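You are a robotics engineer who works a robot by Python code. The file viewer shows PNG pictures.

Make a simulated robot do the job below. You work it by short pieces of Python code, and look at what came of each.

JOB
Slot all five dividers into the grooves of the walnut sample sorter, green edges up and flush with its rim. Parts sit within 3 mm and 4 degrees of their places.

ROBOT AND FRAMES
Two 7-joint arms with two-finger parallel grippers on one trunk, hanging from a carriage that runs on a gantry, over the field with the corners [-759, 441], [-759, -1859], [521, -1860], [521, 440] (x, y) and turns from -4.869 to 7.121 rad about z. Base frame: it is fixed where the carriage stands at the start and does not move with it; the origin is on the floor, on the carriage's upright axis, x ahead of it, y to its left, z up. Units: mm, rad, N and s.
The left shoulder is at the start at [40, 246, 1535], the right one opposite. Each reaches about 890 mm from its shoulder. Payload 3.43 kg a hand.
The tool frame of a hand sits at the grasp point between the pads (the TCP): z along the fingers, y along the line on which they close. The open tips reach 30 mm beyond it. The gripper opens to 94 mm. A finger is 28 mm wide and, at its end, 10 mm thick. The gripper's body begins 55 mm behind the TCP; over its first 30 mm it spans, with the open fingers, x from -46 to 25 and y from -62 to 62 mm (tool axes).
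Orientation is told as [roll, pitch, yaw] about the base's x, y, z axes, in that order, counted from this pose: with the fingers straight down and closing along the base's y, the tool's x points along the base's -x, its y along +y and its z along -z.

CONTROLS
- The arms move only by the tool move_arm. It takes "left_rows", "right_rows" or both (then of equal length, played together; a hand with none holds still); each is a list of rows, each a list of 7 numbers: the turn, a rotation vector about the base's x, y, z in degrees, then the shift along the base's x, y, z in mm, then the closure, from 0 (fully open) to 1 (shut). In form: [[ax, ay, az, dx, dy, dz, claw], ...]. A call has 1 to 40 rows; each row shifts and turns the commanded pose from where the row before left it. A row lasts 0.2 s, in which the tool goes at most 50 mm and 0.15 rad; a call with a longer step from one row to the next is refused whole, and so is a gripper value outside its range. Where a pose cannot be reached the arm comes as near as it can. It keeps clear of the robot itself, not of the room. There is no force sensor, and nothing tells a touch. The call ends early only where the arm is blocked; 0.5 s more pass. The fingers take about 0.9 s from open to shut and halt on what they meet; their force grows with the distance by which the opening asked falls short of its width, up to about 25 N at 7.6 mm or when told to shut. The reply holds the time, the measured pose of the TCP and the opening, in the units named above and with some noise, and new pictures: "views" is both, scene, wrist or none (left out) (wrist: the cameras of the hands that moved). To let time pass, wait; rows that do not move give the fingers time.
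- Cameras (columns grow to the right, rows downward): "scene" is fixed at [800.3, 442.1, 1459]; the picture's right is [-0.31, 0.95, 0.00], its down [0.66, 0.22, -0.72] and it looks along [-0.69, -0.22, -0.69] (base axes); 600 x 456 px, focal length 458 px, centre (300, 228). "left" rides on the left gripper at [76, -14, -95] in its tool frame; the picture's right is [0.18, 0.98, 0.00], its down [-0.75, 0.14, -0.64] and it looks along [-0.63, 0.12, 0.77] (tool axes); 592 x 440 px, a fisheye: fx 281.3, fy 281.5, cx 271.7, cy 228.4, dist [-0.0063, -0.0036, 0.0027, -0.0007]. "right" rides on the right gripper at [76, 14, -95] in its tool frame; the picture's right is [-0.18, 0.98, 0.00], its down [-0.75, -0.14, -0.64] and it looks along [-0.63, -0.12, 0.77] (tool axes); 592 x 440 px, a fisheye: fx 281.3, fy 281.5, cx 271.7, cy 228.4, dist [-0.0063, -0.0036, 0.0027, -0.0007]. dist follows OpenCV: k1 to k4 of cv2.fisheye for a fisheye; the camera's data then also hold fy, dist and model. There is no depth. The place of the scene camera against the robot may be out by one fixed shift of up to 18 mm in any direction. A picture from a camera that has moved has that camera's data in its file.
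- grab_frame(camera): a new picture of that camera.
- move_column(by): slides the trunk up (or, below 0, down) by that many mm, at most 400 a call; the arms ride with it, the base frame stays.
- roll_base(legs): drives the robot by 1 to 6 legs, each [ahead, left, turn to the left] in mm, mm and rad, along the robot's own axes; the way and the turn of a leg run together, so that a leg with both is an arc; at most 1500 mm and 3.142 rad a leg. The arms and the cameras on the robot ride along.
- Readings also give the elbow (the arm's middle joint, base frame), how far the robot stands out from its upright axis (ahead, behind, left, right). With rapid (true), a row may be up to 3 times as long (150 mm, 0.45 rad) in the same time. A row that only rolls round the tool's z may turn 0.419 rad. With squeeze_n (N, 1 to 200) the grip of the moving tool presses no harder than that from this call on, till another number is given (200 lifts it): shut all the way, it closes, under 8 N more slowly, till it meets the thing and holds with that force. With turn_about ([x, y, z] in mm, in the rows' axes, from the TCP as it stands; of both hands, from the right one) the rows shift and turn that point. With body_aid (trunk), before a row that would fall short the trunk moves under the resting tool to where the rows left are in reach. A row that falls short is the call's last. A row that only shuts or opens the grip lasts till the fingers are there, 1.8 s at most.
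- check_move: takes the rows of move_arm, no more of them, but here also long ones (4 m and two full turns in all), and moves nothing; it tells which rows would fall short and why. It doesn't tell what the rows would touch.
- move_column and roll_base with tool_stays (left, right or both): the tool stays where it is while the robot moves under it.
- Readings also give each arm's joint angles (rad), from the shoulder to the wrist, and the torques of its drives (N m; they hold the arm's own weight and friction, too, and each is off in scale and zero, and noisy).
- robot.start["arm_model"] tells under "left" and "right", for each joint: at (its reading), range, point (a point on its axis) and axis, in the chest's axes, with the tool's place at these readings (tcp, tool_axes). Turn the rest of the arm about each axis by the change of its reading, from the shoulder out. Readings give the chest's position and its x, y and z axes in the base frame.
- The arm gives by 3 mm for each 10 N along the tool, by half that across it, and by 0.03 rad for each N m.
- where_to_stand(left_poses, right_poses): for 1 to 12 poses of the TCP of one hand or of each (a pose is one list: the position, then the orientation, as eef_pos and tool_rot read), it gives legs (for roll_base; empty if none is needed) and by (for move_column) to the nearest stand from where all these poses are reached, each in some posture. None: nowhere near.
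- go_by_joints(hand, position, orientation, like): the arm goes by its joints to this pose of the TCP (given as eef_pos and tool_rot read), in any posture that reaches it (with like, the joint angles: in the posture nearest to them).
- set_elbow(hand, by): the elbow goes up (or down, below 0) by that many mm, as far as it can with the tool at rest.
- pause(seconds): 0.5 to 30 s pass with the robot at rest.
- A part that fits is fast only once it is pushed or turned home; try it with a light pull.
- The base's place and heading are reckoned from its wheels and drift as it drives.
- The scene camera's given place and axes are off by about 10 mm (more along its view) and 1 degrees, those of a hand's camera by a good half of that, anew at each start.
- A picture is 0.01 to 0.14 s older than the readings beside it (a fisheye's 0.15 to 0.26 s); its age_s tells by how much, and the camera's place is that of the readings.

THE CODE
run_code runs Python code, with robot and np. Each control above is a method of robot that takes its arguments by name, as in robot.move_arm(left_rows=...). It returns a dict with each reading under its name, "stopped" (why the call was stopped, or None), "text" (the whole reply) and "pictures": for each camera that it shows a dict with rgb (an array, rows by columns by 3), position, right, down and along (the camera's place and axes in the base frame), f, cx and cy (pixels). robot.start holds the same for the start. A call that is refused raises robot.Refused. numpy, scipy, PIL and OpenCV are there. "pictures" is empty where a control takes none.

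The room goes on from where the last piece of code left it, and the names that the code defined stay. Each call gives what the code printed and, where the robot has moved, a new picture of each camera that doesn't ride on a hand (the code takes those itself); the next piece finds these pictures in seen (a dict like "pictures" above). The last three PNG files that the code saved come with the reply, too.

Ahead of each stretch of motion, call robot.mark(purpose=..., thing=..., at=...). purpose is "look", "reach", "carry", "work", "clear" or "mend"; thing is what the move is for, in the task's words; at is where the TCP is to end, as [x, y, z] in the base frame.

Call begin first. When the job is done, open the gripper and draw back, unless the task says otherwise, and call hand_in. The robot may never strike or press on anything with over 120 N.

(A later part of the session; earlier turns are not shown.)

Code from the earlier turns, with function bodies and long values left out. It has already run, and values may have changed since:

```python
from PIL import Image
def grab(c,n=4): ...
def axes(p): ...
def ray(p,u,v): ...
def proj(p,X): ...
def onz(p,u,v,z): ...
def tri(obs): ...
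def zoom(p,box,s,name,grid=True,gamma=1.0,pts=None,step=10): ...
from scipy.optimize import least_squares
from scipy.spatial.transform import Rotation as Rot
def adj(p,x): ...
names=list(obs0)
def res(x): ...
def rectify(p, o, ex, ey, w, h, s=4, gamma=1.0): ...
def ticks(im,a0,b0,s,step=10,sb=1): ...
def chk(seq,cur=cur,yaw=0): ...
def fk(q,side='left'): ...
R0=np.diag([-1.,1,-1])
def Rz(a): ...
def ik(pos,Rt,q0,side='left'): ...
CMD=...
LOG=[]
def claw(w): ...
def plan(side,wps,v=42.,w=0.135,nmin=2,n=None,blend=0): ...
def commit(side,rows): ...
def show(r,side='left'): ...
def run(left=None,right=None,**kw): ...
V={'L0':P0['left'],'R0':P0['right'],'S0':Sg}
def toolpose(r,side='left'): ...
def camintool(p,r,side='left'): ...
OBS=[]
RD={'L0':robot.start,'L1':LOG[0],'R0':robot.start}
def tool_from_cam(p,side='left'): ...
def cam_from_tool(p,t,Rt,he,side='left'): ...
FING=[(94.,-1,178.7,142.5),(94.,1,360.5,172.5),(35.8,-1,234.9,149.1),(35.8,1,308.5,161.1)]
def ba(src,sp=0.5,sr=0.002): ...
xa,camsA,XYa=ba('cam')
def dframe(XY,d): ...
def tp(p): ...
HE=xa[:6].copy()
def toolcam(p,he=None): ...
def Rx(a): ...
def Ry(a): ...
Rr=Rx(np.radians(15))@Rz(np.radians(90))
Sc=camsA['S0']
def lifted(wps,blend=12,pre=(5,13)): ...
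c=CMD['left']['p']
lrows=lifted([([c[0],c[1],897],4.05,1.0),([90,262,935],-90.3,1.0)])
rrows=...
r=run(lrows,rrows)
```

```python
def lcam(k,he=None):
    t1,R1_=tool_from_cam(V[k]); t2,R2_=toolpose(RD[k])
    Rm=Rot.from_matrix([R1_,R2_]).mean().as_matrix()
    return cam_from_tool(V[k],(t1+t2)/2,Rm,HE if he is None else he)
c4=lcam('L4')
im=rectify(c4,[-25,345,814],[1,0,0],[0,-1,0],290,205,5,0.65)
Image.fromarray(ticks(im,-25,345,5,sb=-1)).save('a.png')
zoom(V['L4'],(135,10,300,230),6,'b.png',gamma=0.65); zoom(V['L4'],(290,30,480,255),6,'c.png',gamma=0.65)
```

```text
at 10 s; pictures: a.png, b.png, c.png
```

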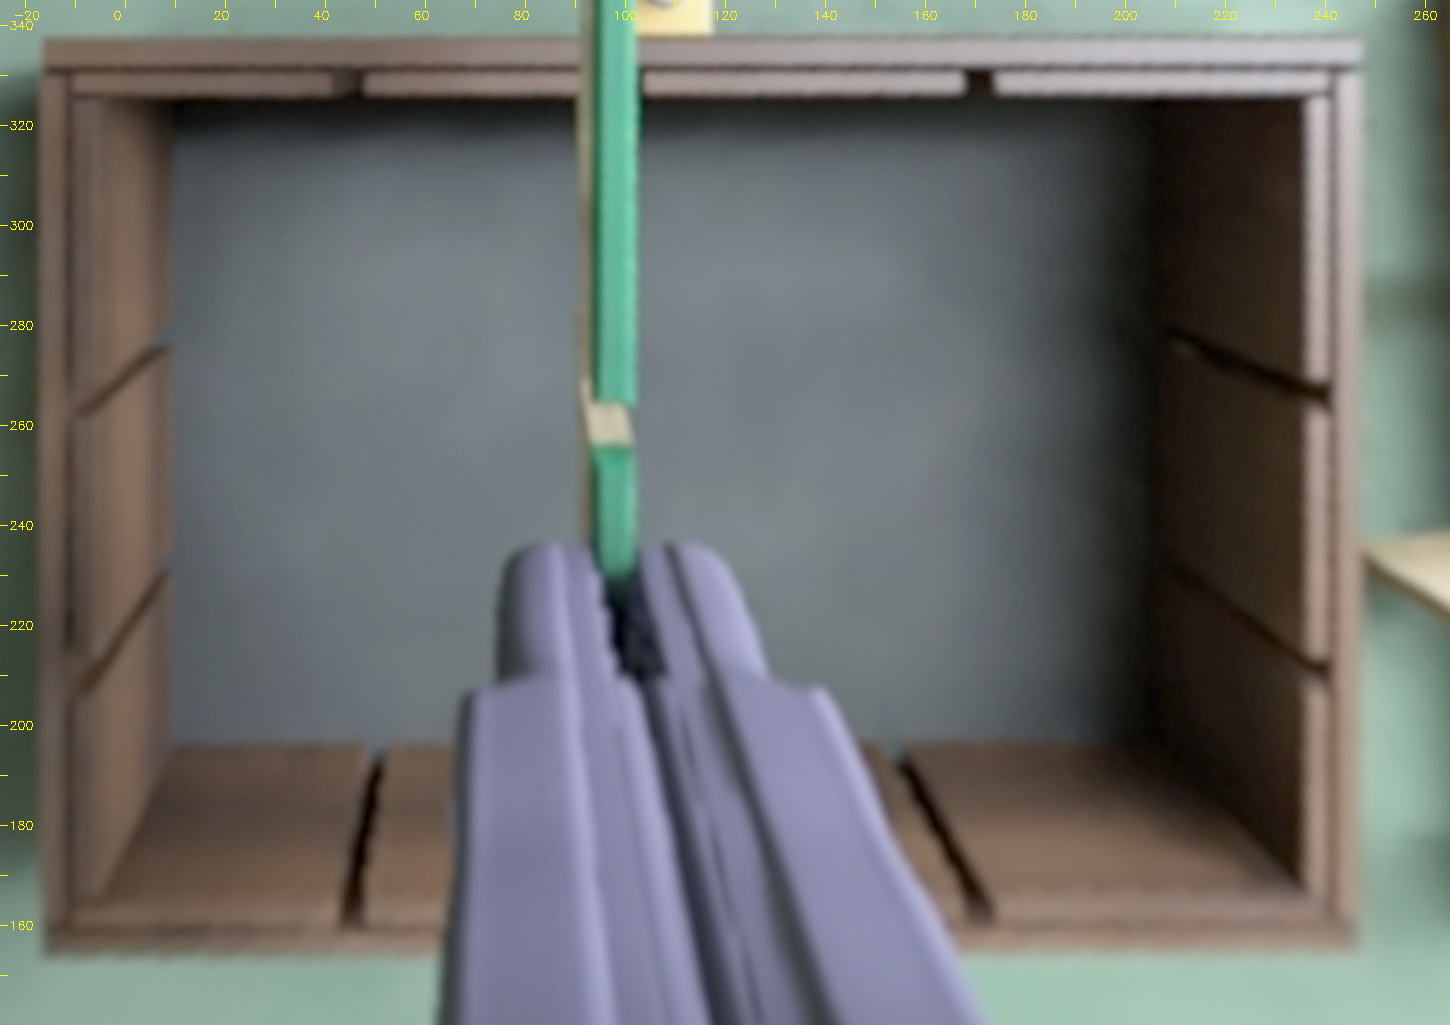

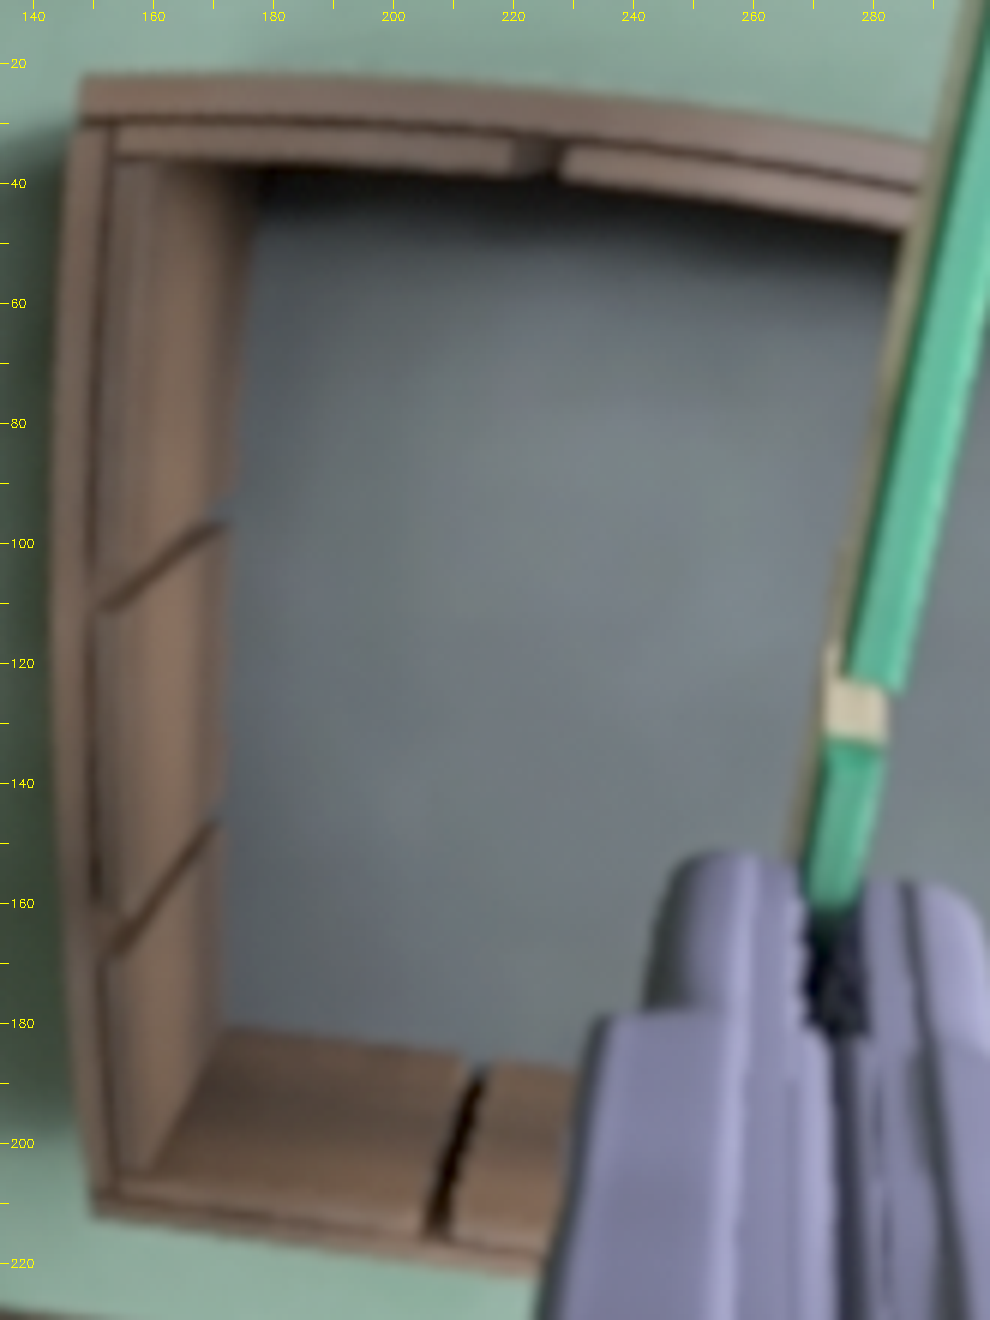

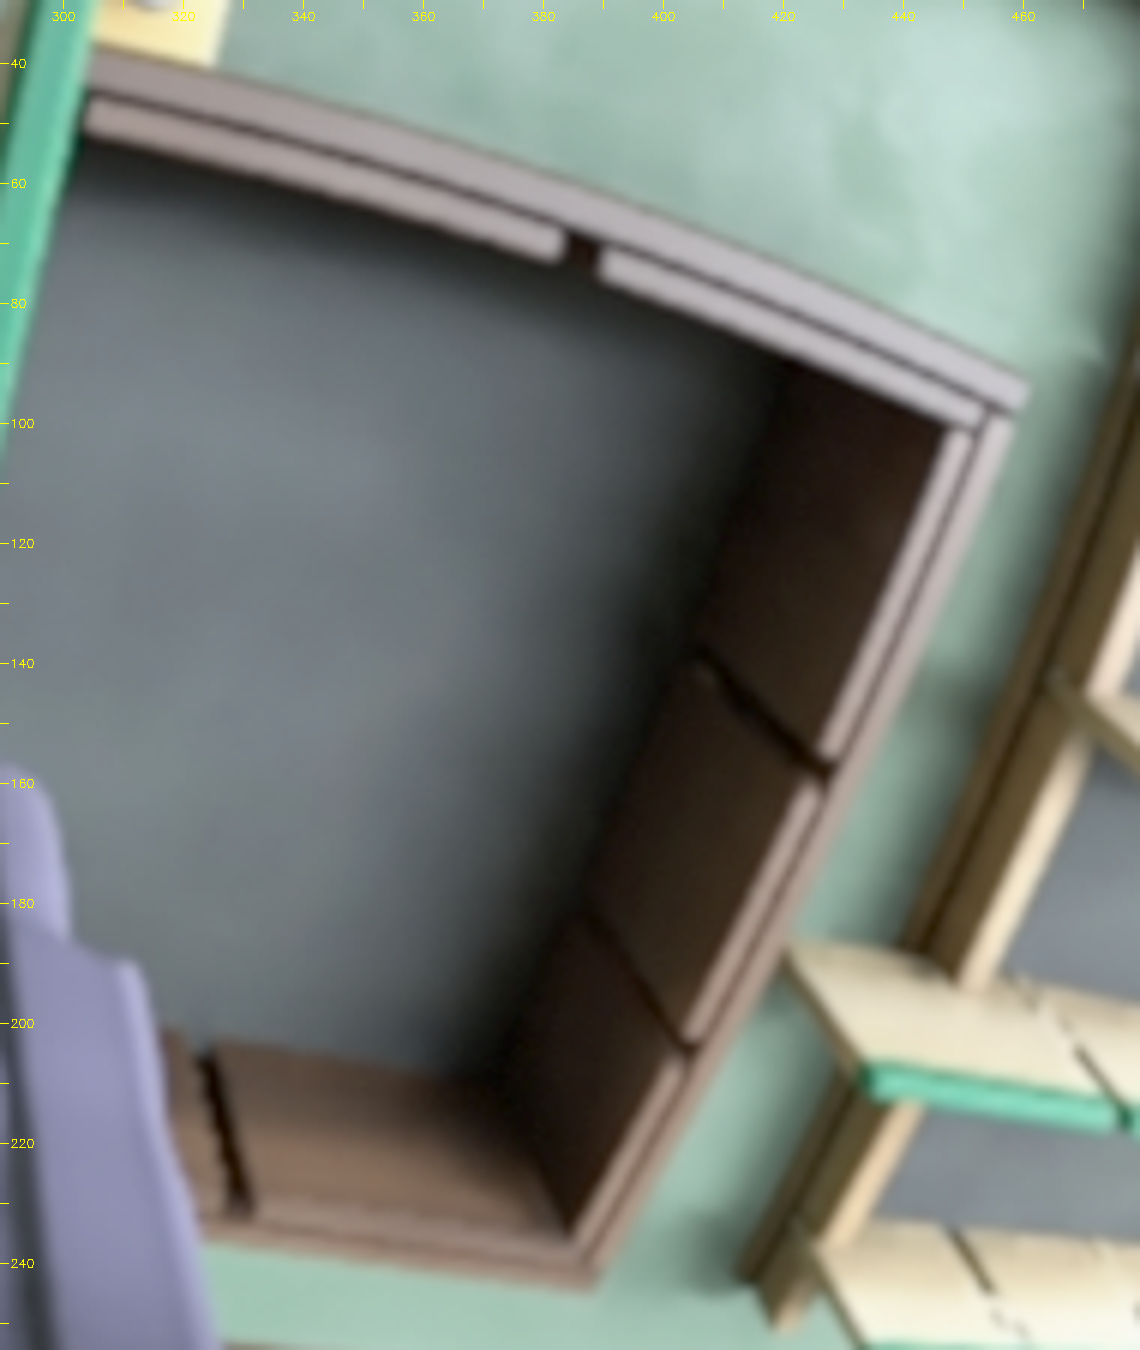

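```python
c4=lcam('L4')
pts=[proj(c4,[*XYa[k],xa[18]]) for k in names if k[1] in '123']
zoom(V['L4'],(420,135,570,275),8,'a.png',pts=pts)
zoom(V['R4'],(180,190,400,305),6,'b.png',gamma=0.6)
zoom(V['S4'],(285,150,395,225),12,'c.png',gamma=0.8)
print(np.round(pts,1))
```

```text
[[435.6 258.3]
 [509.4 261.7]
 [435.9 211.9]
 [544.5 230.4]
 [487.1 163.4]
 [555.7 189.5]
 [461.9 259.7]
 [486.2 260.7]
 [477.5 218. ]
 [508.9 223.8]
 [528.2 227.5]
 [519.3 175.1]
 [540.4 183.4]]
at 10 s; pictures: a.png, b.png, c.png
```

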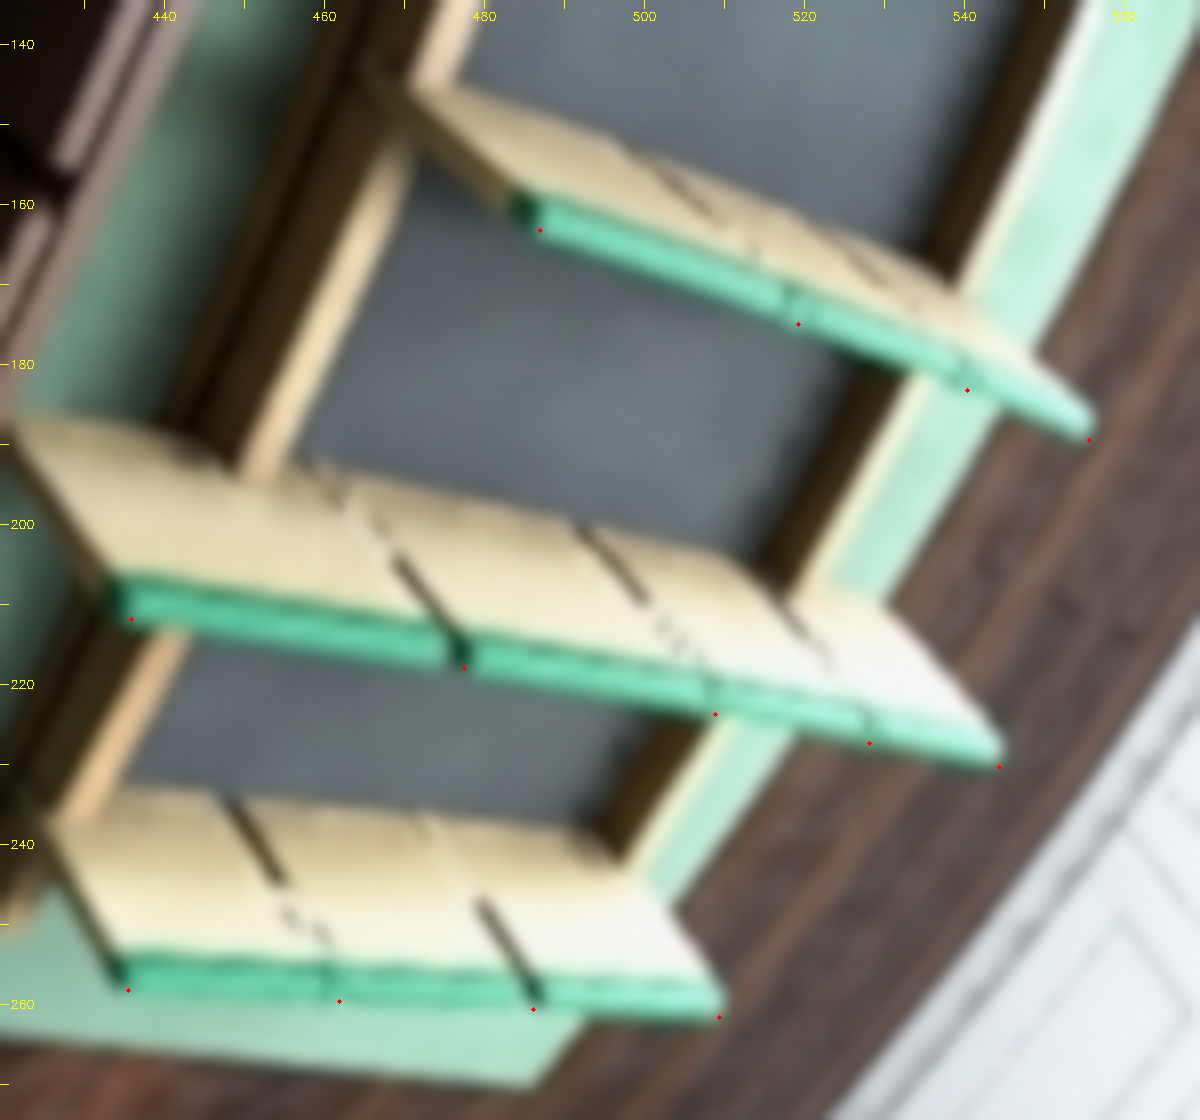

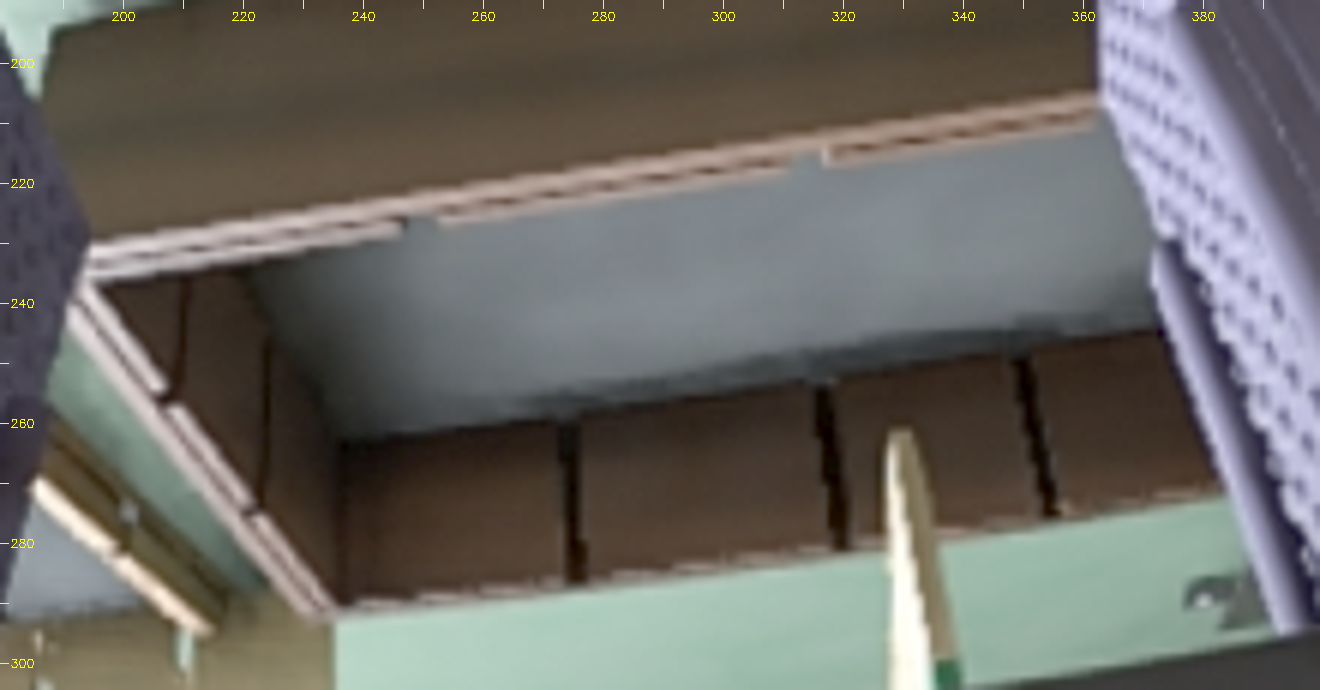

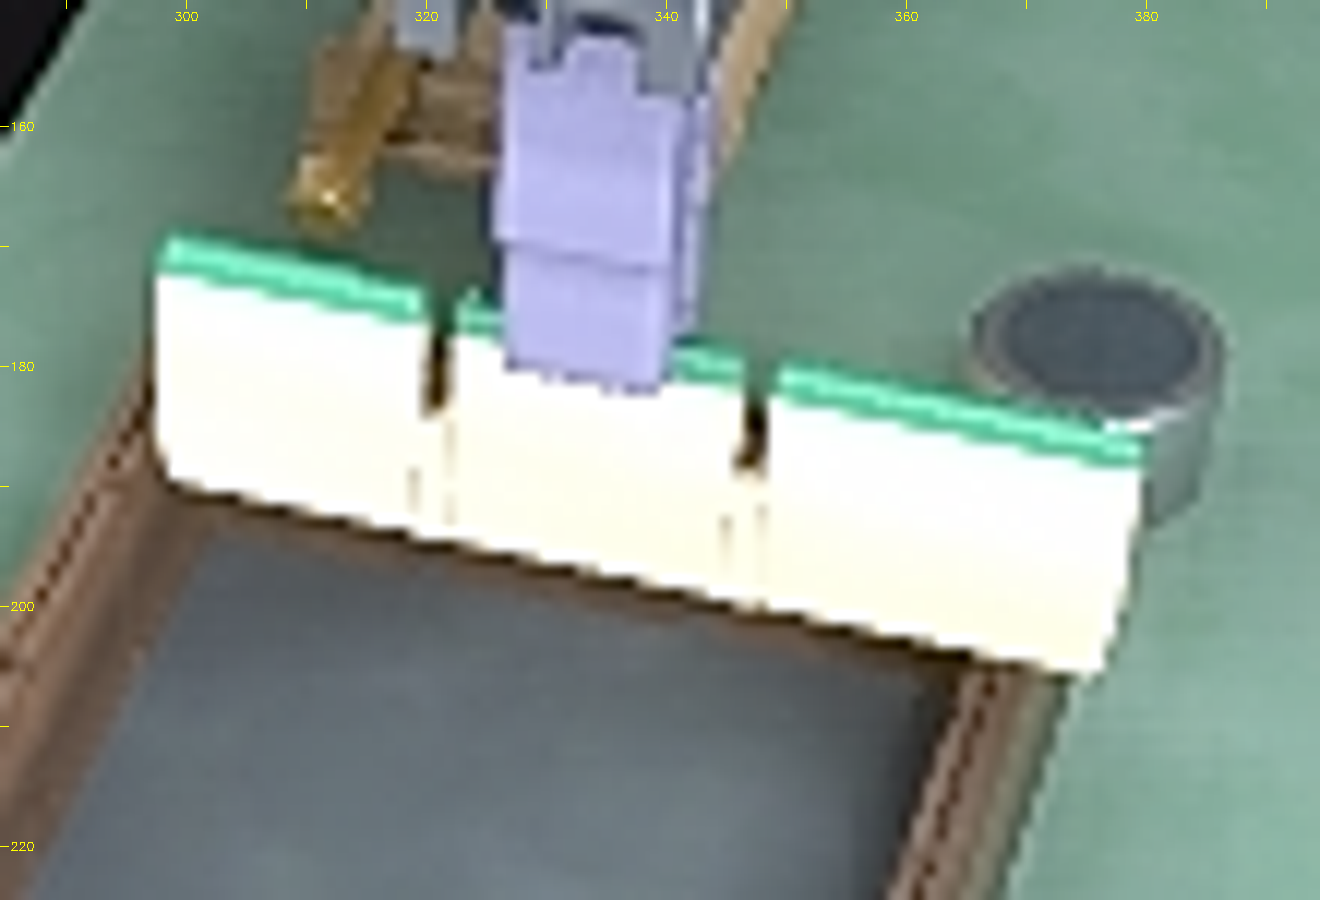

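```python
from scipy.ndimage import map_coordinates, gaussian_filter1d
def sample(cam,X,ch='lum'):
    uv=proj(cam,X); im=cam['rgb'].astype(float)
    g={'lum':lambda:im.mean(2),'rg':lambda:im[...,0]-im[...,1],'gr':lambda:im[...,1]-im[...,0],'r':lambda:im[...,0],'g':lambda:im[...,1]}[ch]()
    return map_coordinates(g,[uv[...,1],uv[...,0]],order=3,mode='nearest')
def profile(cam,C,e,n,half_len,half_w,ch='lum'):
    t=np.arange(-half_w,half_w+1e-6,0.05); s_=np.linspace(-half_len,half_len,max(3,int(half_len*3)))
    X=np.array(C,float)+s_[:,None,None]*np.array(e,float)+t[None,:,None]*np.array(n,float)
    return t,sample(cam,X,ch).mean(0)
def pxmm(cam,C,e,n):
    a=proj(cam,C); de=proj(cam,np.array(C)+e)-a; dn=proj(cam,np.array(C)+n)-a
    return abs(de[0]*dn[1]-de[1]*dn[0])/np.linalg.norm(de)
def find(cam,C,e,n,kind,half_len=8,rng=2.,ch='lum',gw=6.):
    t,f=profile(cam,C,e,n,half_len,rng+9,ch); k=pxmm(cam,C,e,n); sg=0.6/k/0.05
    if kind=='dark': g=gaussian_filter1d(f,sg*1.3,order=2)*(sg*1.3)**2
    elif kind=='up': g=gaussian_filter1d(f,sg,order=1)*sg
    elif kind=='down': g=-gaussian_filter1d(f,sg,order=1)*sg
    elif kind in('gap','bar'):
        d=gaussian_filter1d(f,sg,order=1)*sg*(1 if kind=='gap' else -1)
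        m1=np.abs(t+gw/2)<=rng; m2=np.abs(t-gw/2)<=rng
        a=t[m1][np.argmin(d[m1])]; b=t[m2][np.argmax(d[m2])]
        return (a+b)/2,min(-d[m1].min(),d[m2].max()),b-a
    m=np.abs(t)<=rng; i=np.argmax(g[m]); return t[m][i],g[m][i],0
# parameters
PAR=dict(heL=HE.copy(),heR=np.zeros(6),sc=xa[12:18].copy(),box=np.array([-11,159.5,814,0.0]),dim=np.array([253,171.8,6.]),
  c=np.array([56.1,111.5,181.8]),p=np.array([51.2,106.6]),gap=np.array([1.2,1.2]),zt=np.array([815.3]),fing=np.array([13.5,0.6]))
for d in range(1,6):
    a,b=XYa['D%da'%d],XYa['D%db'%d]; PAR['D%d'%d]=np.r_[a,np.arctan2(*(b-a)[::-1])]
def bframe(P):
    b=P['box']; return b[:3],np.array([np.cos(b[3]),np.sin(b[3]),0]),np.array([-np.sin(b[3]),np.cos(b[3]),0])
def B(P,a,b,dz=0):
    o,ex,ey=bframe(P); return o+a*ex+b*ey+np.array([0,0,dz])
def dpos(P,k):
    d=int(k[1]); Lx,Ly=P['dim'][:2]; gl,gs=P['gap']
    if d in(2,5): Ln=Lx-2*gl; ns=P['c']-gl
    else: Ln=Ly-2*gs; ns=P['p']-gs
    if d in(2,3,4): ns=(Ln-ns)[::-1]
    return 0 if k[2]=='a' else Ln if k[2]=='b' else ns[int(k[3])-1]
def dpoint(P,k):
    q=P['D'+k[1]]; s_=dpos(P,k); return np.array([q[0]+s_*np.cos(q[2]),q[1]+s_*np.sin(q[2]),P['zt'][0]])
def tool0(k):
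    side='left' if k[0]=='L' else 'right'
    t1,R1_=tool_from_cam(V[k],side); t2,R2_=toolpose(RD[k],side)
    return (t1+t2)/2,Rot.from_matrix([R1_,R2_]).mean().as_matrix()
T0={}
def toolP(P,k):
    if k not in T0: T0[k]=tool0(k)
    t,Rt=T0[k]; d=P.get('v'+k,np.zeros(6)); return t+d[:3],Rot.from_rotvec(d[3:]).as_matrix()@Rt
def camP(P,k):
    if k[0]=='S': return adj(V[k],P['sc'])
    t,Rt=toolP(P,k)
    return cam_from_tool(V[k],t,Rt,P['heL'],'left') if k[0]=='L' else cam_from_tool(V[k],t,Rt,P['heR'],'right')
def lineval(P,name):
    Lx,Ly,wo=P['dim']
    return {'sx0':(0,0),'sx1':(0,Lx),'sy0':(1,0),'sy1':(1,Ly),'ox0':(0,-wo),'ox1':(0,Lx+wo),'oy0':(1,-wo),'oy1':(1,Ly+wo),
      'c0':(0,P['c'][0]),'c1':(0,P['c'][1]),'c2':(0,P['c'][2]),'p0':(1,P['p'][0]),'p1':(1,P['p'][1])}[name]
LOBS={}
def measure(P,k,spec,rng=1.8,verbose=True,cam=None):
    cam=cam or camP(P,k); o,ex,ey=bframe(P); out=[]; txt=[]
    for name,ats in spec.items():
        ax,val=lineval(P,name); n,e=(ex,ey) if ax==0 else (ey,ex); row=[]
        for at in ats:
            C=o+val*n+at*e
            uv=proj(cam,C)
            if not(3<uv[0]<cam['rgb'].shape[1]-4 and 3<uv[1]<cam['rgb'].shape[0]-4): continue
            if name[0]=='s': t,q,w=find(cam,C,e,n,'dark',8,rng)
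            elif name[0]=='o': t,q,w=find(cam,C,e,n,'up' if name[2]=='0' else 'down',8,rng,'rg')
            else: t,q,w=find(cam,C,e,n,'gap',1.0,rng)
            ok=q>(0.8 if name[0]=='s' else 2) and abs(t)<rng-0.06
            row.append('%d:%.2f(%.0f%s)%s'%(at,t,q,',w%.1f'%w if w else '','' if ok else 'X'))
            if ok: out.append((name,proj(cam,C+t*n),pxmm(cam,C,e,n)))
        txt.append(name+' '+' '.join(row))
    if verbose: print('\n'.join(txt))
    return out
spec4={'sy1':[15,35,75,135,155,205,235],'oy1':[10,35,70,145,175,210,240],'sy0':[15,38,200,220,238],'oy0':[10,35,60,205,235],
 'sx0':[20,75,90,130,155],'ox0':[15,50,85,120,155],'sx1':[20,35,75,90,130,155],'ox1':[20,50,100,125,155],
 'c0':[169.2,2.5],'c2':[169.2,2.5],'p0':[250.5],'p1':[250.5]}
LOBS['L4']=measure(PAR,'L4',spec4)
```

```text
sy1 15:-0.20(10) 35:-0.15(11) 75:-0.05(13) 135:0.00(21) 155:0.00(23) 205:0.05(25) 235:0.10(27)
oy1 10:0.15(8) 35:0.35(7) 70:0.40(7) 145:0.60(6) 175:0.80(6) 210:0.80(6) 240:0.75(7)
sy0 15:-0.80(5) 38:-0.55(5) 200:0.15(7) 220:0.15(5) 238:0.15(5)
oy0 10:0.05(7) 35:0.05(8) 60:0.05(9) 205:0.65(11) 235:0.75(10)
sx0 20:-0.10(5) 75:-0.15(6) 90:-0.15(5) 130:-0.15(6) 155:-0.15(6)
ox0 15:0.10(5) 50:-0.10(3) 85:-0.15(4) 120:-0.25(4) 155:-0.35(3)
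sx1 20:-0.45(13) 35:-0.45(13) 75:-0.40(15) 90:-0.45(17) 130:-0.40(20) 155:-0.35(23)
ox1 20:-0.90(10) 50:-0.80(10) 100:-0.75(9) 125:-0.45(6) 155:-0.60(7)
c0 169:-0.45(6,w6.9) 2:0.33(12,w5.4)
c2 169:0.10(26,w6.4) 2:0.23(11,w6.3)
p0 250:-0.17(11,w5.6)
p1 250:-0.32(17,w6.3)
at 10 s; pictures: none, as the robot has not moved
```

```python
for k,a,b in [('D1a',435.5,257),('D1n1',461.4,258.2),('D1n2',487,259.5),('D1b',509.7,260.1),('D2a',435.5,210.5),('D2n1',477.6,216.6),('D2n2',509,222),('D2n3',528.5,225.8),('D2b',544.7,228.5),('D3a',487,162),('D3n1',519.5,173.3),('D3n2',540.5,181.8),('D3b',556,187.6)]: OBS.append(('L4',k,a,b))
for k,a,b in [('D3n1',111.3,136.2),('D3n2',125.8,236),('D2n2',20.5,191.7),('D2n3',47.5,259),('D5n1',472.8,89),('D5n2',425,196)]: OBS.append(('L2',k,a,b))
BOBS=[('R4','c2lo',249.8,226),('R4','c1lo',314,216.7),('R4','c2hi',275.7,287),('R4','c1hi',319.8,281),('R4','c0hi',354.8,275.8),('R4','p0hi',208.2,256),('R4','p1hi',222,274.8),
('S0','k00',301.3,175.3),('S0','k01',372.8,189.6),('S0','k11',345,272.3),('S0','k10',259.8,251.5),('S0','p0hi',286,254),('S0','p1hi',312.6,260.4),('S0','p0lo',320.4,180.6),('S0','p1lo',343.7,185.3),('L0','p0hi',66.7,9.8),('L0','p1hi',98.2,4.2)]
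def bpoint(P,k):
    Lx,Ly,_=P['dim']
    if k[0]=='k': return B(P,Lx*int(k[1]),Ly*int(k[2]))
    if k[0]=='c': return B(P,P['c'][int(k[1])],2.5 if k[2:]=='lo' else Ly-2.5)
    return B(P,2.5 if k[2:]=='lo' else Lx-2.5,P['p'][int(k[1])])
def solve(P,verbose=True):
    P={k:v.copy() for k,v in P.items()}
    views=sorted(set([o[0] for o in OBS+BOBS]+list(LOBS)))
    for k in views:
        if k[0]!='S' and 'v'+k not in P: P['v'+k]=np.zeros(6)
    keys=list(P); sz=np.cumsum([0]+[len(P[k]) for k in keys])
    un=lambda x:{k:x[sz[i]:sz[i+1]] for i,k in enumerate(keys)}
    def res(x,parts=False):
        Q=un(x); cams={k:camP(Q,k) for k in views}; o={}
        for k in views:
            oo=[q for q in OBS if q[0]==k]; bb=[q for q in BOBS if q[0]==k]
            if oo or bb:
                X=np.array([dpoint(Q,q[1]) for q in oo]+[bpoint(Q,q[1]) for q in bb])
                o['pt'+k]=((proj(cams[k],X)-np.array([q[2:] for q in oo+bb]))/0.45).ravel()
        ob,ex,ey=bframe(Q)
        for k,ls in LOBS.items():
            key=(k,len(ls))
            if key not in RAYS:
                c0=dict(V[k]); c0['right'],c0['down'],c0['along']=np.eye(3); RAYS[key]=np.array([ray(c0,*l[1]) for l in ls])
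            d=RAYS[key]@axes(cams[k]); X=cams[k]['position']+d*((ob[2]-cams[k]['position'][2])/d[:,2:3])-ob
            o['ln'+k]=np.array([((X[i]@(ex,ey)[lineval(Q,l[0])[0]])-lineval(Q,l[0])[1])*l[2]/(0.5 if l[0][0]=='o' else 0.25) for i,l in enumerate(ls)])
        ct=toolcam(V['L0'],Q['heL'])
        o['fing']=np.concatenate([(proj(ct,[Q['fing'][0],sg*(w/2+Q['fing'][1]),30])-[a,b])/0.7 for w,sg,a,b in FING])
        o['prior']=np.r_[(Q['fing'][0]-13)/2,Q['fing'][1]/0.7,Q['heL'][:3]/3,Q['heL'][3:]/.006,Q['heR'][:3]/3,Q['heR'][3:]/.006,Q['sc'][:3]/9,Q['sc'][3:]/.011]
        o['pose']=np.concatenate([np.r_[Q[k][:3]/0.5,Q[k][3:]/0.0018] for k in keys if k[0]=='v'])
        return o if parts else np.concatenate(list(o.values()))
    s=least_squares(res,np.concatenate([P[k] for k in keys]),x_scale='jac',loss='soft_l1',f_scale=1.5,max_nfev=30)
    Q={k:v.copy() for k,v in un(s.x).items()}; sd=un(np.sqrt(np.diag(np.linalg.pinv(s.jac.T@s.jac))))
    if verbose:
        print({k:round(float(np.sqrt(np.mean(v**2))),2) for k,v in res(s.x,True).items()})
        for k in keys: print(k,Q[k].round(4),' sd',sd[k].round(4) if k[0]!='v' else '')
    return Q
RAYS={}
PAR=solve(PAR); HE=PAR['heL']
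```

```text
{'ptL0': 1.14, 'ptL1': 0.62, 'ptL2': 0.73, 'ptL4': 0.59, 'ptR0': 0.83, 'ptR4': 0.65, 'ptS0': 1.34, 'lnL4': 0.59, 'fing': 0.57, 'prior': 0.83, 'pose': 0.64}
heL [-1.7536  2.0212 -2.7744 -0.008  -0.0048  0.0054]  sd [0.5914 0.318  1.2302 0.0015 0.0017 0.0019]
heR [2.446  0.9982 1.4768 0.0014 0.0024 0.006 ]  sd [1.0861 1.0785 1.5441 0.0026 0.0029 0.0024]
sc [  4.5092 -18.3224   6.7209   0.0005   0.0011  -0.0031]  sd [1.8497 2.9895 2.5951 0.0039 0.0027 0.002 ]
box [-10.6828 161.5862 815.7238  -0.0059]  sd [0.6064 0.711  1.2784 0.0018]
dim [250.5821 170.7678   6.1013]  sd [0.5515 0.4165 0.1366]
c [ 55.5829 110.4636 180.3457]  sd [0.2621 0.3446 0.4197]
p [ 50.4364 105.3226]  sd [0.2645 0.2968]
gap [0.95   1.2688]  sd [0.3469 0.2557]
zt [815.8027]  sd [1.2755]
fing [14.4834  0.7021]  sd [0.7948 0.348 ]
D1 [324.3932 145.4302   0.0635]  sd [0.598  0.5751 0.0037]
D2 [280.1906 212.5664   0.0621]  sd [0.545  0.5304 0.0026]
D3 [315.5589 284.5412   0.0645]  sd [0.5191 0.4558 0.0029]
D4 [311.0787 354.4858   0.0639]  sd [0.5147 0.4225 0.0028]
D5 [266.2786 421.3679   0.0636]  sd [0.5698 0.4834 0.0027]
vL0 [ 0.165   0.5407  0.2521  0.0007 -0.0002  0.0015]  sd 
vL1 [-0.3918  0.138   0.5553 -0.0008 -0.0001  0.0004]  sd 
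vL2 [-0.0896 -0.7261 -0.2244 -0.0002  0.0005 -0.0012]  sd 
vL4 [-0.045  -0.281  -0.5244 -0.0005 -0.0011 -0.002 ]  sd 
vR0 [ 0.0106  0.3582 -0.082   0.0006 -0.0007  0.0014]  sd 
vR4 [ 0.3223 -0.0795  0.0225 -0.0009 -0.0003 -0.0025]  sd
at 10 s; pictures: none, as the robot has not moved
```

```python
def heldview(k,ztop,name='a.png'):
    ct=toolcam(V[k],PAR['heL'])
    im=rectify(ct,[95,-12,ztop],[-1,0,0],[0,1,0],90,24,14,0.8); im=ticks(im,-95,-12,14,step=5)
    Image.fromarray(im).save(name); return ct
ct=heldview('L4',9.25)
ex_,ey_,ez_=np.eye(3)
for xx in [20,36,45,55,65,75,83]:
    a=find(ct,[xx,2.15,9.25],ex_,ey_,'down',3,1.8,'g'); a2=find(ct,[xx,2.15,9.25],ex_,ey_,'down',3,1.8,'gr'); b=find(ct,[xx,-2.15,14.25],ex_,ey_,'up',3,1.5,'gr'); c_=find(ct,[xx,-2.15,9.25],ex_,ey_,'up',3,1.5,'g')
    print(xx,np.round([a[0],a[1],a2[0],a2[1],b[0],b[1],c_[0],c_[1]],2))
print('notch edge',find(ct,[30.5,0.5,9.25],ey_,ex_,'up',1,2,'gr'))
for xx in [40,55,70]:
    t,f=profile(ct,[xx,0,9.25],ex_,ey_,4,7,'g'); t,f2=profile(ct,[xx,0,9.25],ex_,ey_,4,7,'r'); print(f[::10].round()); print(f2[::10].round())
```

```text
20 [ 1.75  5.41 -1.8   2.94 -0.6   6.25  1.3   0.25]
36 [-1.8   9.31 -1.6   4.25 -0.7   5.54 -1.5   7.38]
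45 [-1.6  18.43 -1.6  15.32 -0.7  11.59 -0.75 19.97]
55 [-1.55 21.2  -1.55 16.44 -0.6  12.8  -0.7  22.02]
65 [-1.45 32.26 -1.4  16.66 -0.55 11.8  -0.6  20.91]
75 [-1.4   9.97 -1.55 19.18 -0.45 10.64 -0.55 20.95]
83 [-1.2   4.38 -1.5  13.95 -0.35  9.76 -0.5  21.17]
notch edge (np.float64(0.3500000000001613), np.float64(0.3569527100416532), 0)
[ 92.  92.  91.  88.  86. 101. 106.  96. 118. 143. 148. 150. 152. 154. 145. 118.  94.  88.  88.  88.  89.  89.  89.  89.  89.  90.  90.  91.  91.]
[ 82.  82.  82.  82.  86. 104. 104.  81.  83.  93.  93.  92.  90.  87.  82.  74.  71.  76.  78.  79.  79.  79.  79.  80.  80.  80.  80.  80.  80.]
[ 84.  83.  83.  81.  80.  80.  70.  55.  85. 136. 154. 154. 156. 170. 181. 147. 100.  88.  87.  88.  88.  88.  88.  89.  89.  89.  89.  90.  89.]
[74. 74. 74. 75. 77. 79. 62. 27. 28. 55. 63. 60. 59. 66. 82. 77. 68. 74. 77. 78. 78. 78. 79. 79. 79. 80. 80. 79. 79.]
[ 62.  63.  63.  67.  80.  89.  83.  62.  75. 130. 155. 156. 157. 170. 185. 150.  79.  62.  68.  70.  70.  70.  71.  72.  71.  72.  72.  73.  72.]
[71. 72. 71. 75. 85. 91. 76. 39. 26. 56. 68. 66. 64. 72. 89. 80. 52. 62. 76. 79. 79. 79. 80. 80. 80. 81. 81. 81. 81.]
at 10 s; pictures: a.png
```

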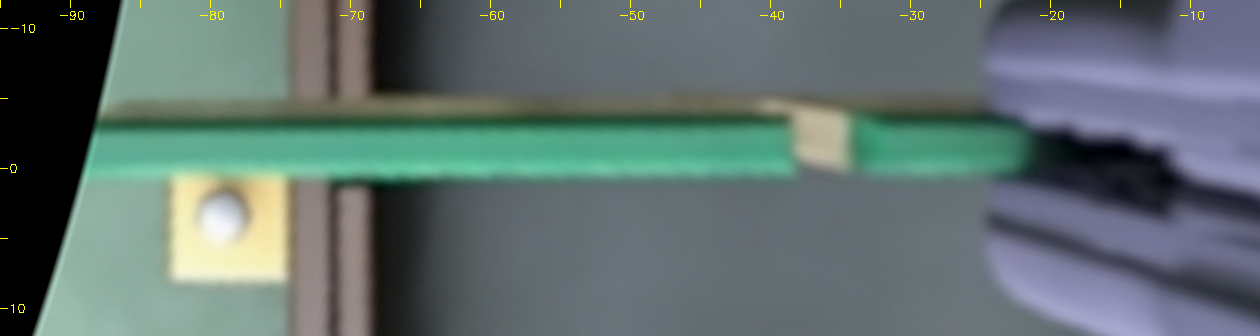

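```python
t4,R4_=toolP(PAR,'L4'); cS=camP(PAR,'S4'); cR=camP(PAR,'R4')
# rectify scene view onto the divider's plane (tool y=+2.15 face), columns along tool x, rows along tool z
im=rectify(cS,t4+R4_@np.array([-100,2.15,-20]),R4_[:,0],R4_[:,2],210,110,6,1.0)
Image.fromarray(ticks(im,-100,-20,6)).save('a.png')
ims=[]
for k in ['L2b','L3','L4']:
    ct=toolcam(V[k]); im=rectify(ct,[14,-25,40],[0,1,0],[0,0,-1],50,90,9,0.7); ims.append(ticks(im,-25,40,9,step=5,sb=-1))
Image.fromarray(np.hstack(ims)).save('b.png')
d=np.abs(V['S4']['rgb'].astype(int)-V['S0']['rgb'].astype(int)).max(2)
Image.fromarray(np.clip(d*4,0,255).astype(np.uint8)).crop((170,250,420,450)).resize((1000,800)).save('c.png')
print('right cam: lower end of divider in tool frame')
for uv in [(329.5,260.5),(337,299.5)]:
    dd=R4_.T@ray(cR,*uv); o=R4_.T@(cR['position']-t4)
    for xx in (-75,-72): print(uv,(o+dd*(xx-o[0])/dd[0]).round(1))
```

```text
right cam: lower end of divider in tool frame
(329.5, 260.5) [-75.    1.9  77.4]
(329.5, 260.5) [-72.    1.7  79. ]
(337, 299.5) [-75.    0.8  33.2]
(337, 299.5) [-72.    0.6  34.2]
at 10 s; pictures: a.png, b.png, c.png
```

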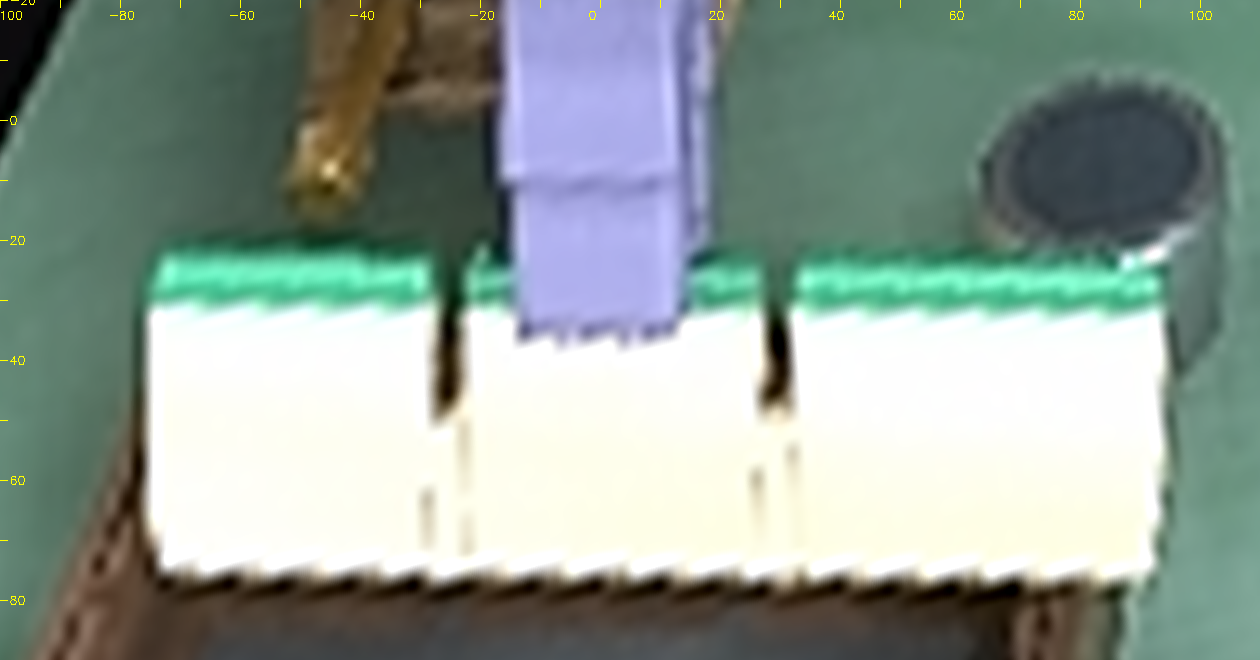

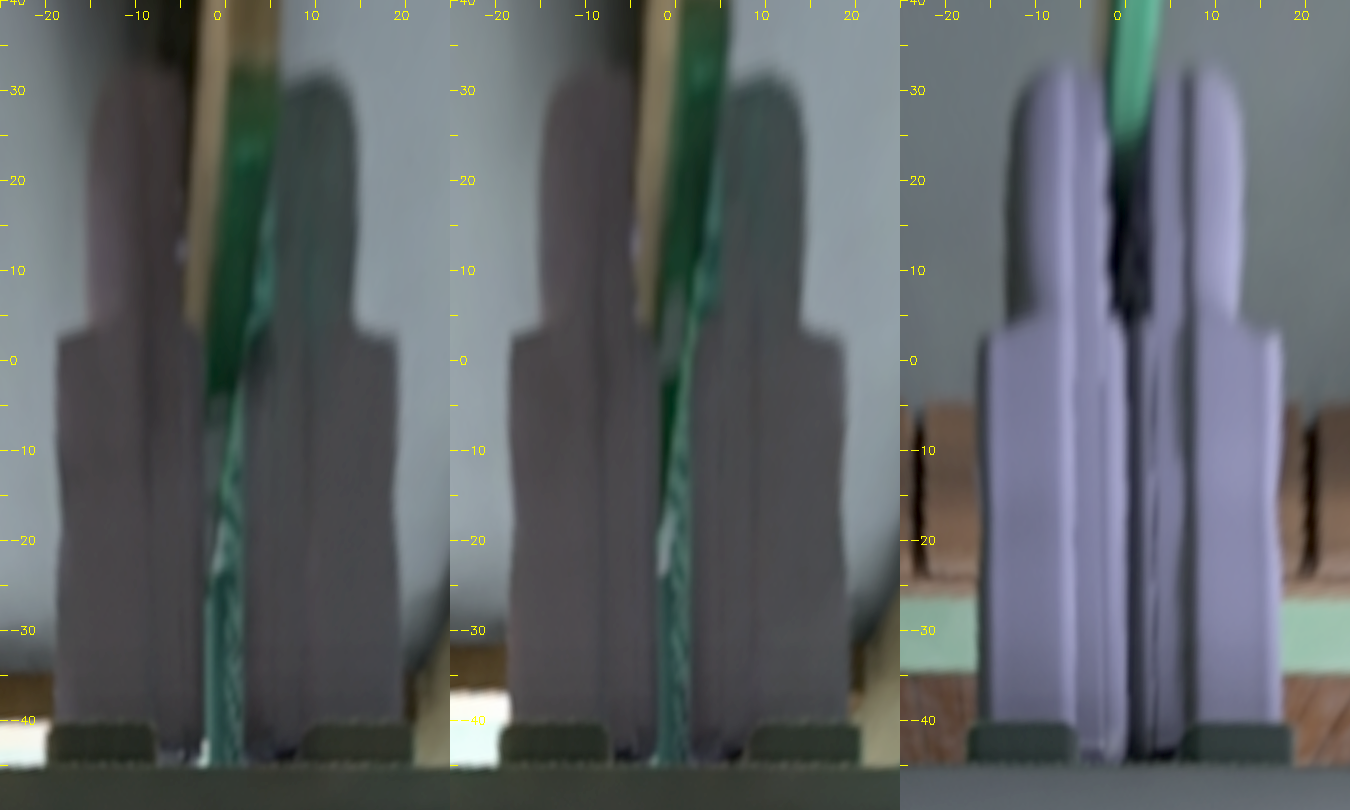

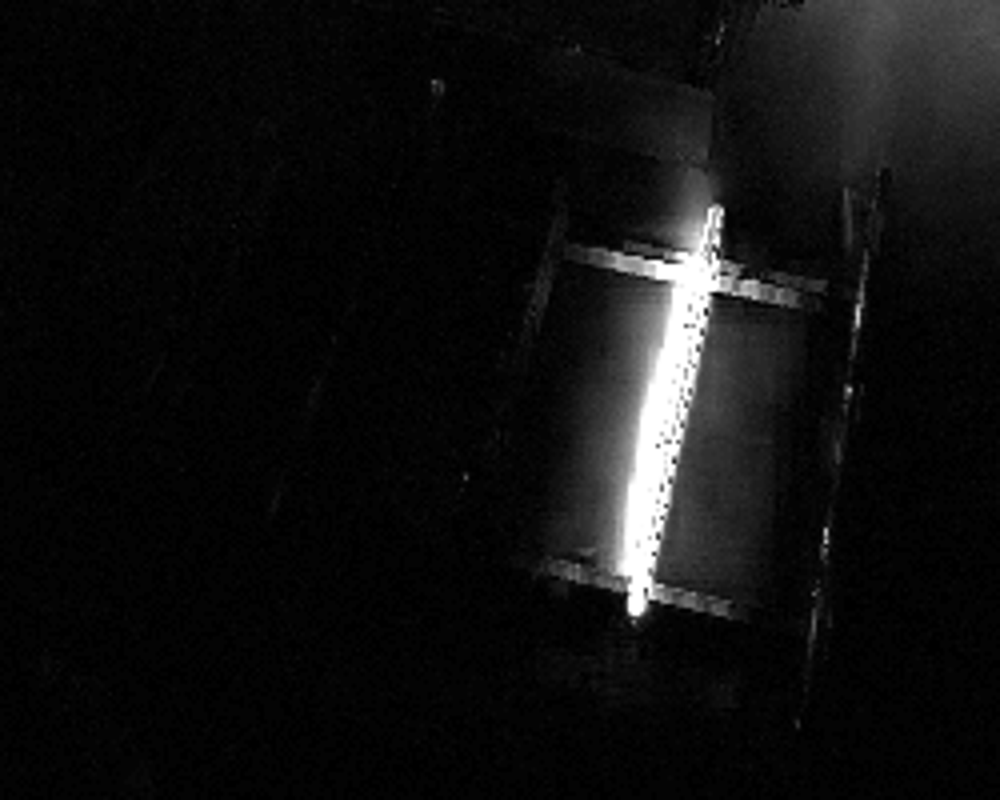

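```python
print([repr(r_[6]) for r_ in lrows])
print(LOG[-1]['text']); print(LOG[-2]['text'])
zoom(grab('left',8),(225,100,325,290),6,'a.png',gamma=0.7)
zoom(V['R4'],(345,150,450,300),7,'b.png',gamma=0.9)
```

```text
['1.0', '1.0', '1.0', '1.0', '1.0', '1.0', '1.0', '1.0', '1.0', '1.0', '1.0', '1.0', '1.0', '1.0', '1.0', '1.0', '1.0']
clock: 9.9
left_eef_pos: [89.4, 262.2, 935.3]
left_tool_rot: [-0.006, 0.002, -1.574]
left_width: 4.1
left_joint angles: [-0.927, 0.36, -0.098, 2.058, -0.284, -1.077, -0.974]
left_joint torques: [-7.37, 2.52, 0.59, 9.66, -0.06, -0.15, 0.24]
left_elbow: [-196.6, 361.9, 1320.6]
right_eef_pos: [125.3, 25.4, 924.7]
right_tool_rot: [0.001, -0.26, 1.571]
right_width: 93.8
right_joint angles: [-0.138, 0.387, -1.131, 1.777, -0.316, -1.11, -0.101]
right_joint torques: [1.58, -1.7, 0.1, 8.52, -0.16, 0.21, 0.01]
right_elbow: [8.2, -348.9, 1211.1]
left joints allow a turn about the tool's z of: [3.142, -1.222]
right joints allow a turn about the tool's z of: [2.443, -4.538]
trunk travel left (down, up): [-688.0, 93.0]
robot x, y, heading: [-1.3, -1.1, 0.003]
stands out: [233.0, 274.0, 432.0, 421.0]
chest position: [-0.9, 0.0, 1535.5]
chest axes: [[1.0, 0.0, 0.0], [0.0, 1.0, 0.0], [0.0, 0.0, 1.0]]
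clock: 6.0
left_eef_pos: [402.9, 360.3, 825.4]
left_tool_rot: [0.003, -0.003, 0.071]
left_width: 4.2
left_joint angles: [0.11, 0.03, 0.304, 1.002, 0.017, -1.112, -0.251]
left_joint torques: [15.42, 3.14, -0.56, 10.03, 0.05, -0.04, 0.16]
left_elbow: [107.0, 263.9, 1199.2]
right_eef_pos: [385.9, 69.5, 1069.2]
right_tool_rot: [-0.001, -0.001, -0.001]
right_width: 93.8
right_joint angles: [0.175, -0.155, -0.73, 1.557, 0.016, -1.791, 0.73]
right_joint torques: [10.42, -9.54, 0.0, 8.8, -0.05, 0.06, 0.02]
right_elbow: [121.9, -171.6, 1212.7]
left joints allow a turn about the tool's z of: [5.411, -5.585]
trunk travel left (down, up): [-688.0, 93.0]
robot x, y, heading: [-1.3, -1.1, 0.003]
stands out: [452.0, 94.0, 410.0, 312.0]
chest position: [-0.9, 0.0, 1535.3]
chest axes: [[1.0, 0.0, 0.0], [0.0, 1.0, 0.0], [0.0, 0.0, 1.0]]
at 10 s; pictures: a.png, b.png
```

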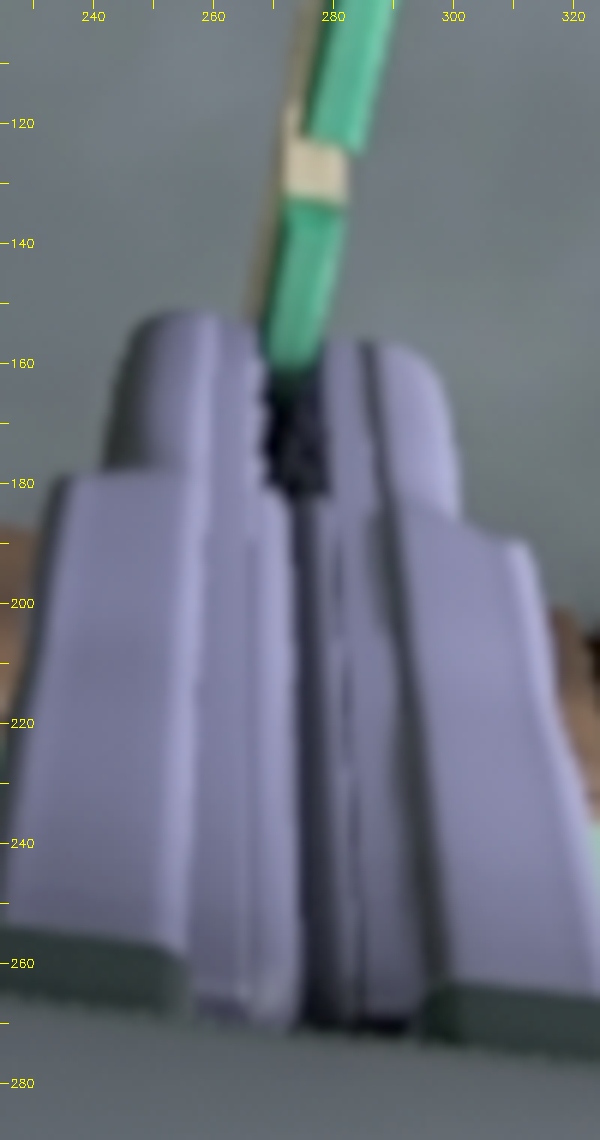

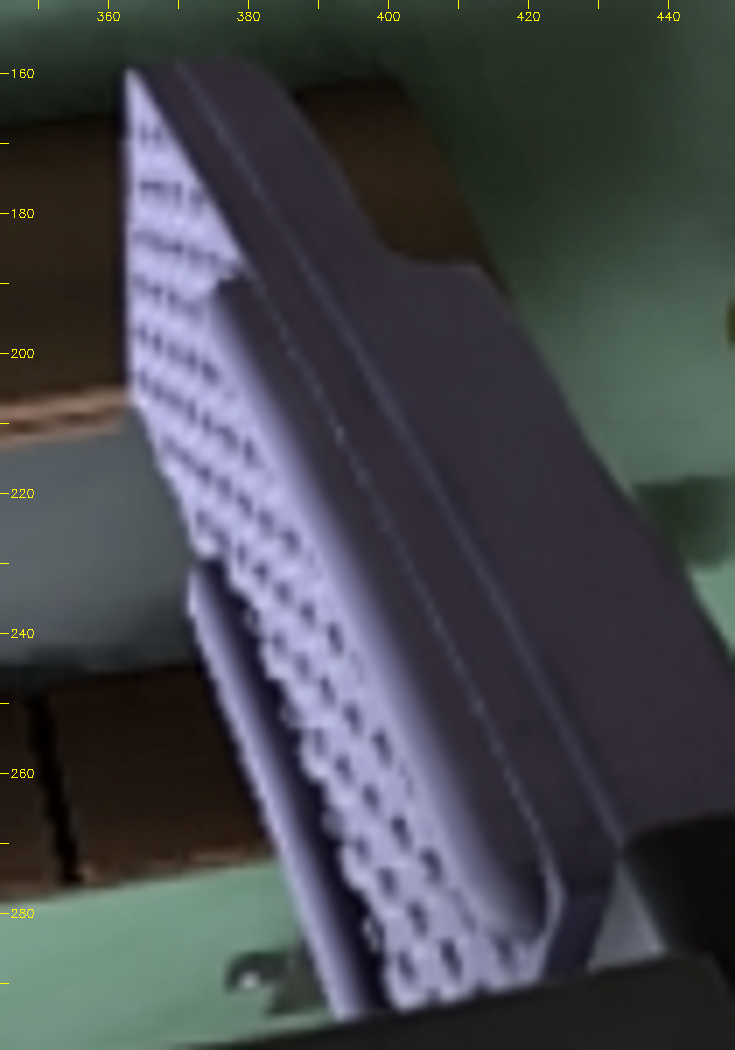

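```python
zt_=27.7
ct=heldview('L4',zt_)
for xx in [18,22,36,45,55,63,85]:
    a=find(ct,[xx,2.1,zt_],ex_,ey_,'down',2.5,1.8,'gr'); b=find(ct,[xx,-2.1,zt_+5],ex_,ey_,'up',2.5,1.8,'gr'); c_=find(ct,[xx,-2.1,zt_],ex_,ey_,'up',2.5,1.5,'g'); d_=find(ct,[xx,-2.1,zt_+48],ex_,ey_,'up',2.5,1.5,'r')
    print(xx,np.round([a[0],a[1],b[0],b[1],c_[0],c_[1],d_[0],d_[1]],2))
print('notch edge',find(ct,[31.5,0.3,zt_],ey_,ex_,'up',1,3,'gr'))
print('target',B(PAR,PAR['c'][0],PAR['p'].mean()))
print('tool now',t4,Rot.from_matrix(R4_@R0.T).as_euler('xyz'),'cmd',CMD['left']['p'])
```

```text
18 [ 0.45 12.61  0.7  11.07  0.65 17.57  1.45 11.29]
22 [ 0.5  12.95  0.55 11.73  0.6  18.81  1.4   4.22]
36 [ 0.55 14.94  0.7  12.3   0.65 19.58  1.05  1.22]
45 [ 0.6  15.58  0.75 12.1   0.75 20.5   0.2   0.14]
55 [ 0.65 16.39  0.85 12.86  0.8  22.46  1.25  9.97]
63 [ 0.75 16.53  0.9  11.76  0.9  20.76  1.1  15.49]
85 [ 0.7  13.22  1.15  9.73  1.05 21.02  0.    0.46]
notch edge (np.float64(0.7500000000001812), np.float64(15.351804245715034), 0)
target [ 45.36020519 239.1352734  815.72379061]
tool now [ 89.41012851 263.07967261 934.29242436] [-0.00330436  0.00132508 -1.57592812] cmd [ 90. 262. 935.]
at 10 s; pictures: a.png
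```

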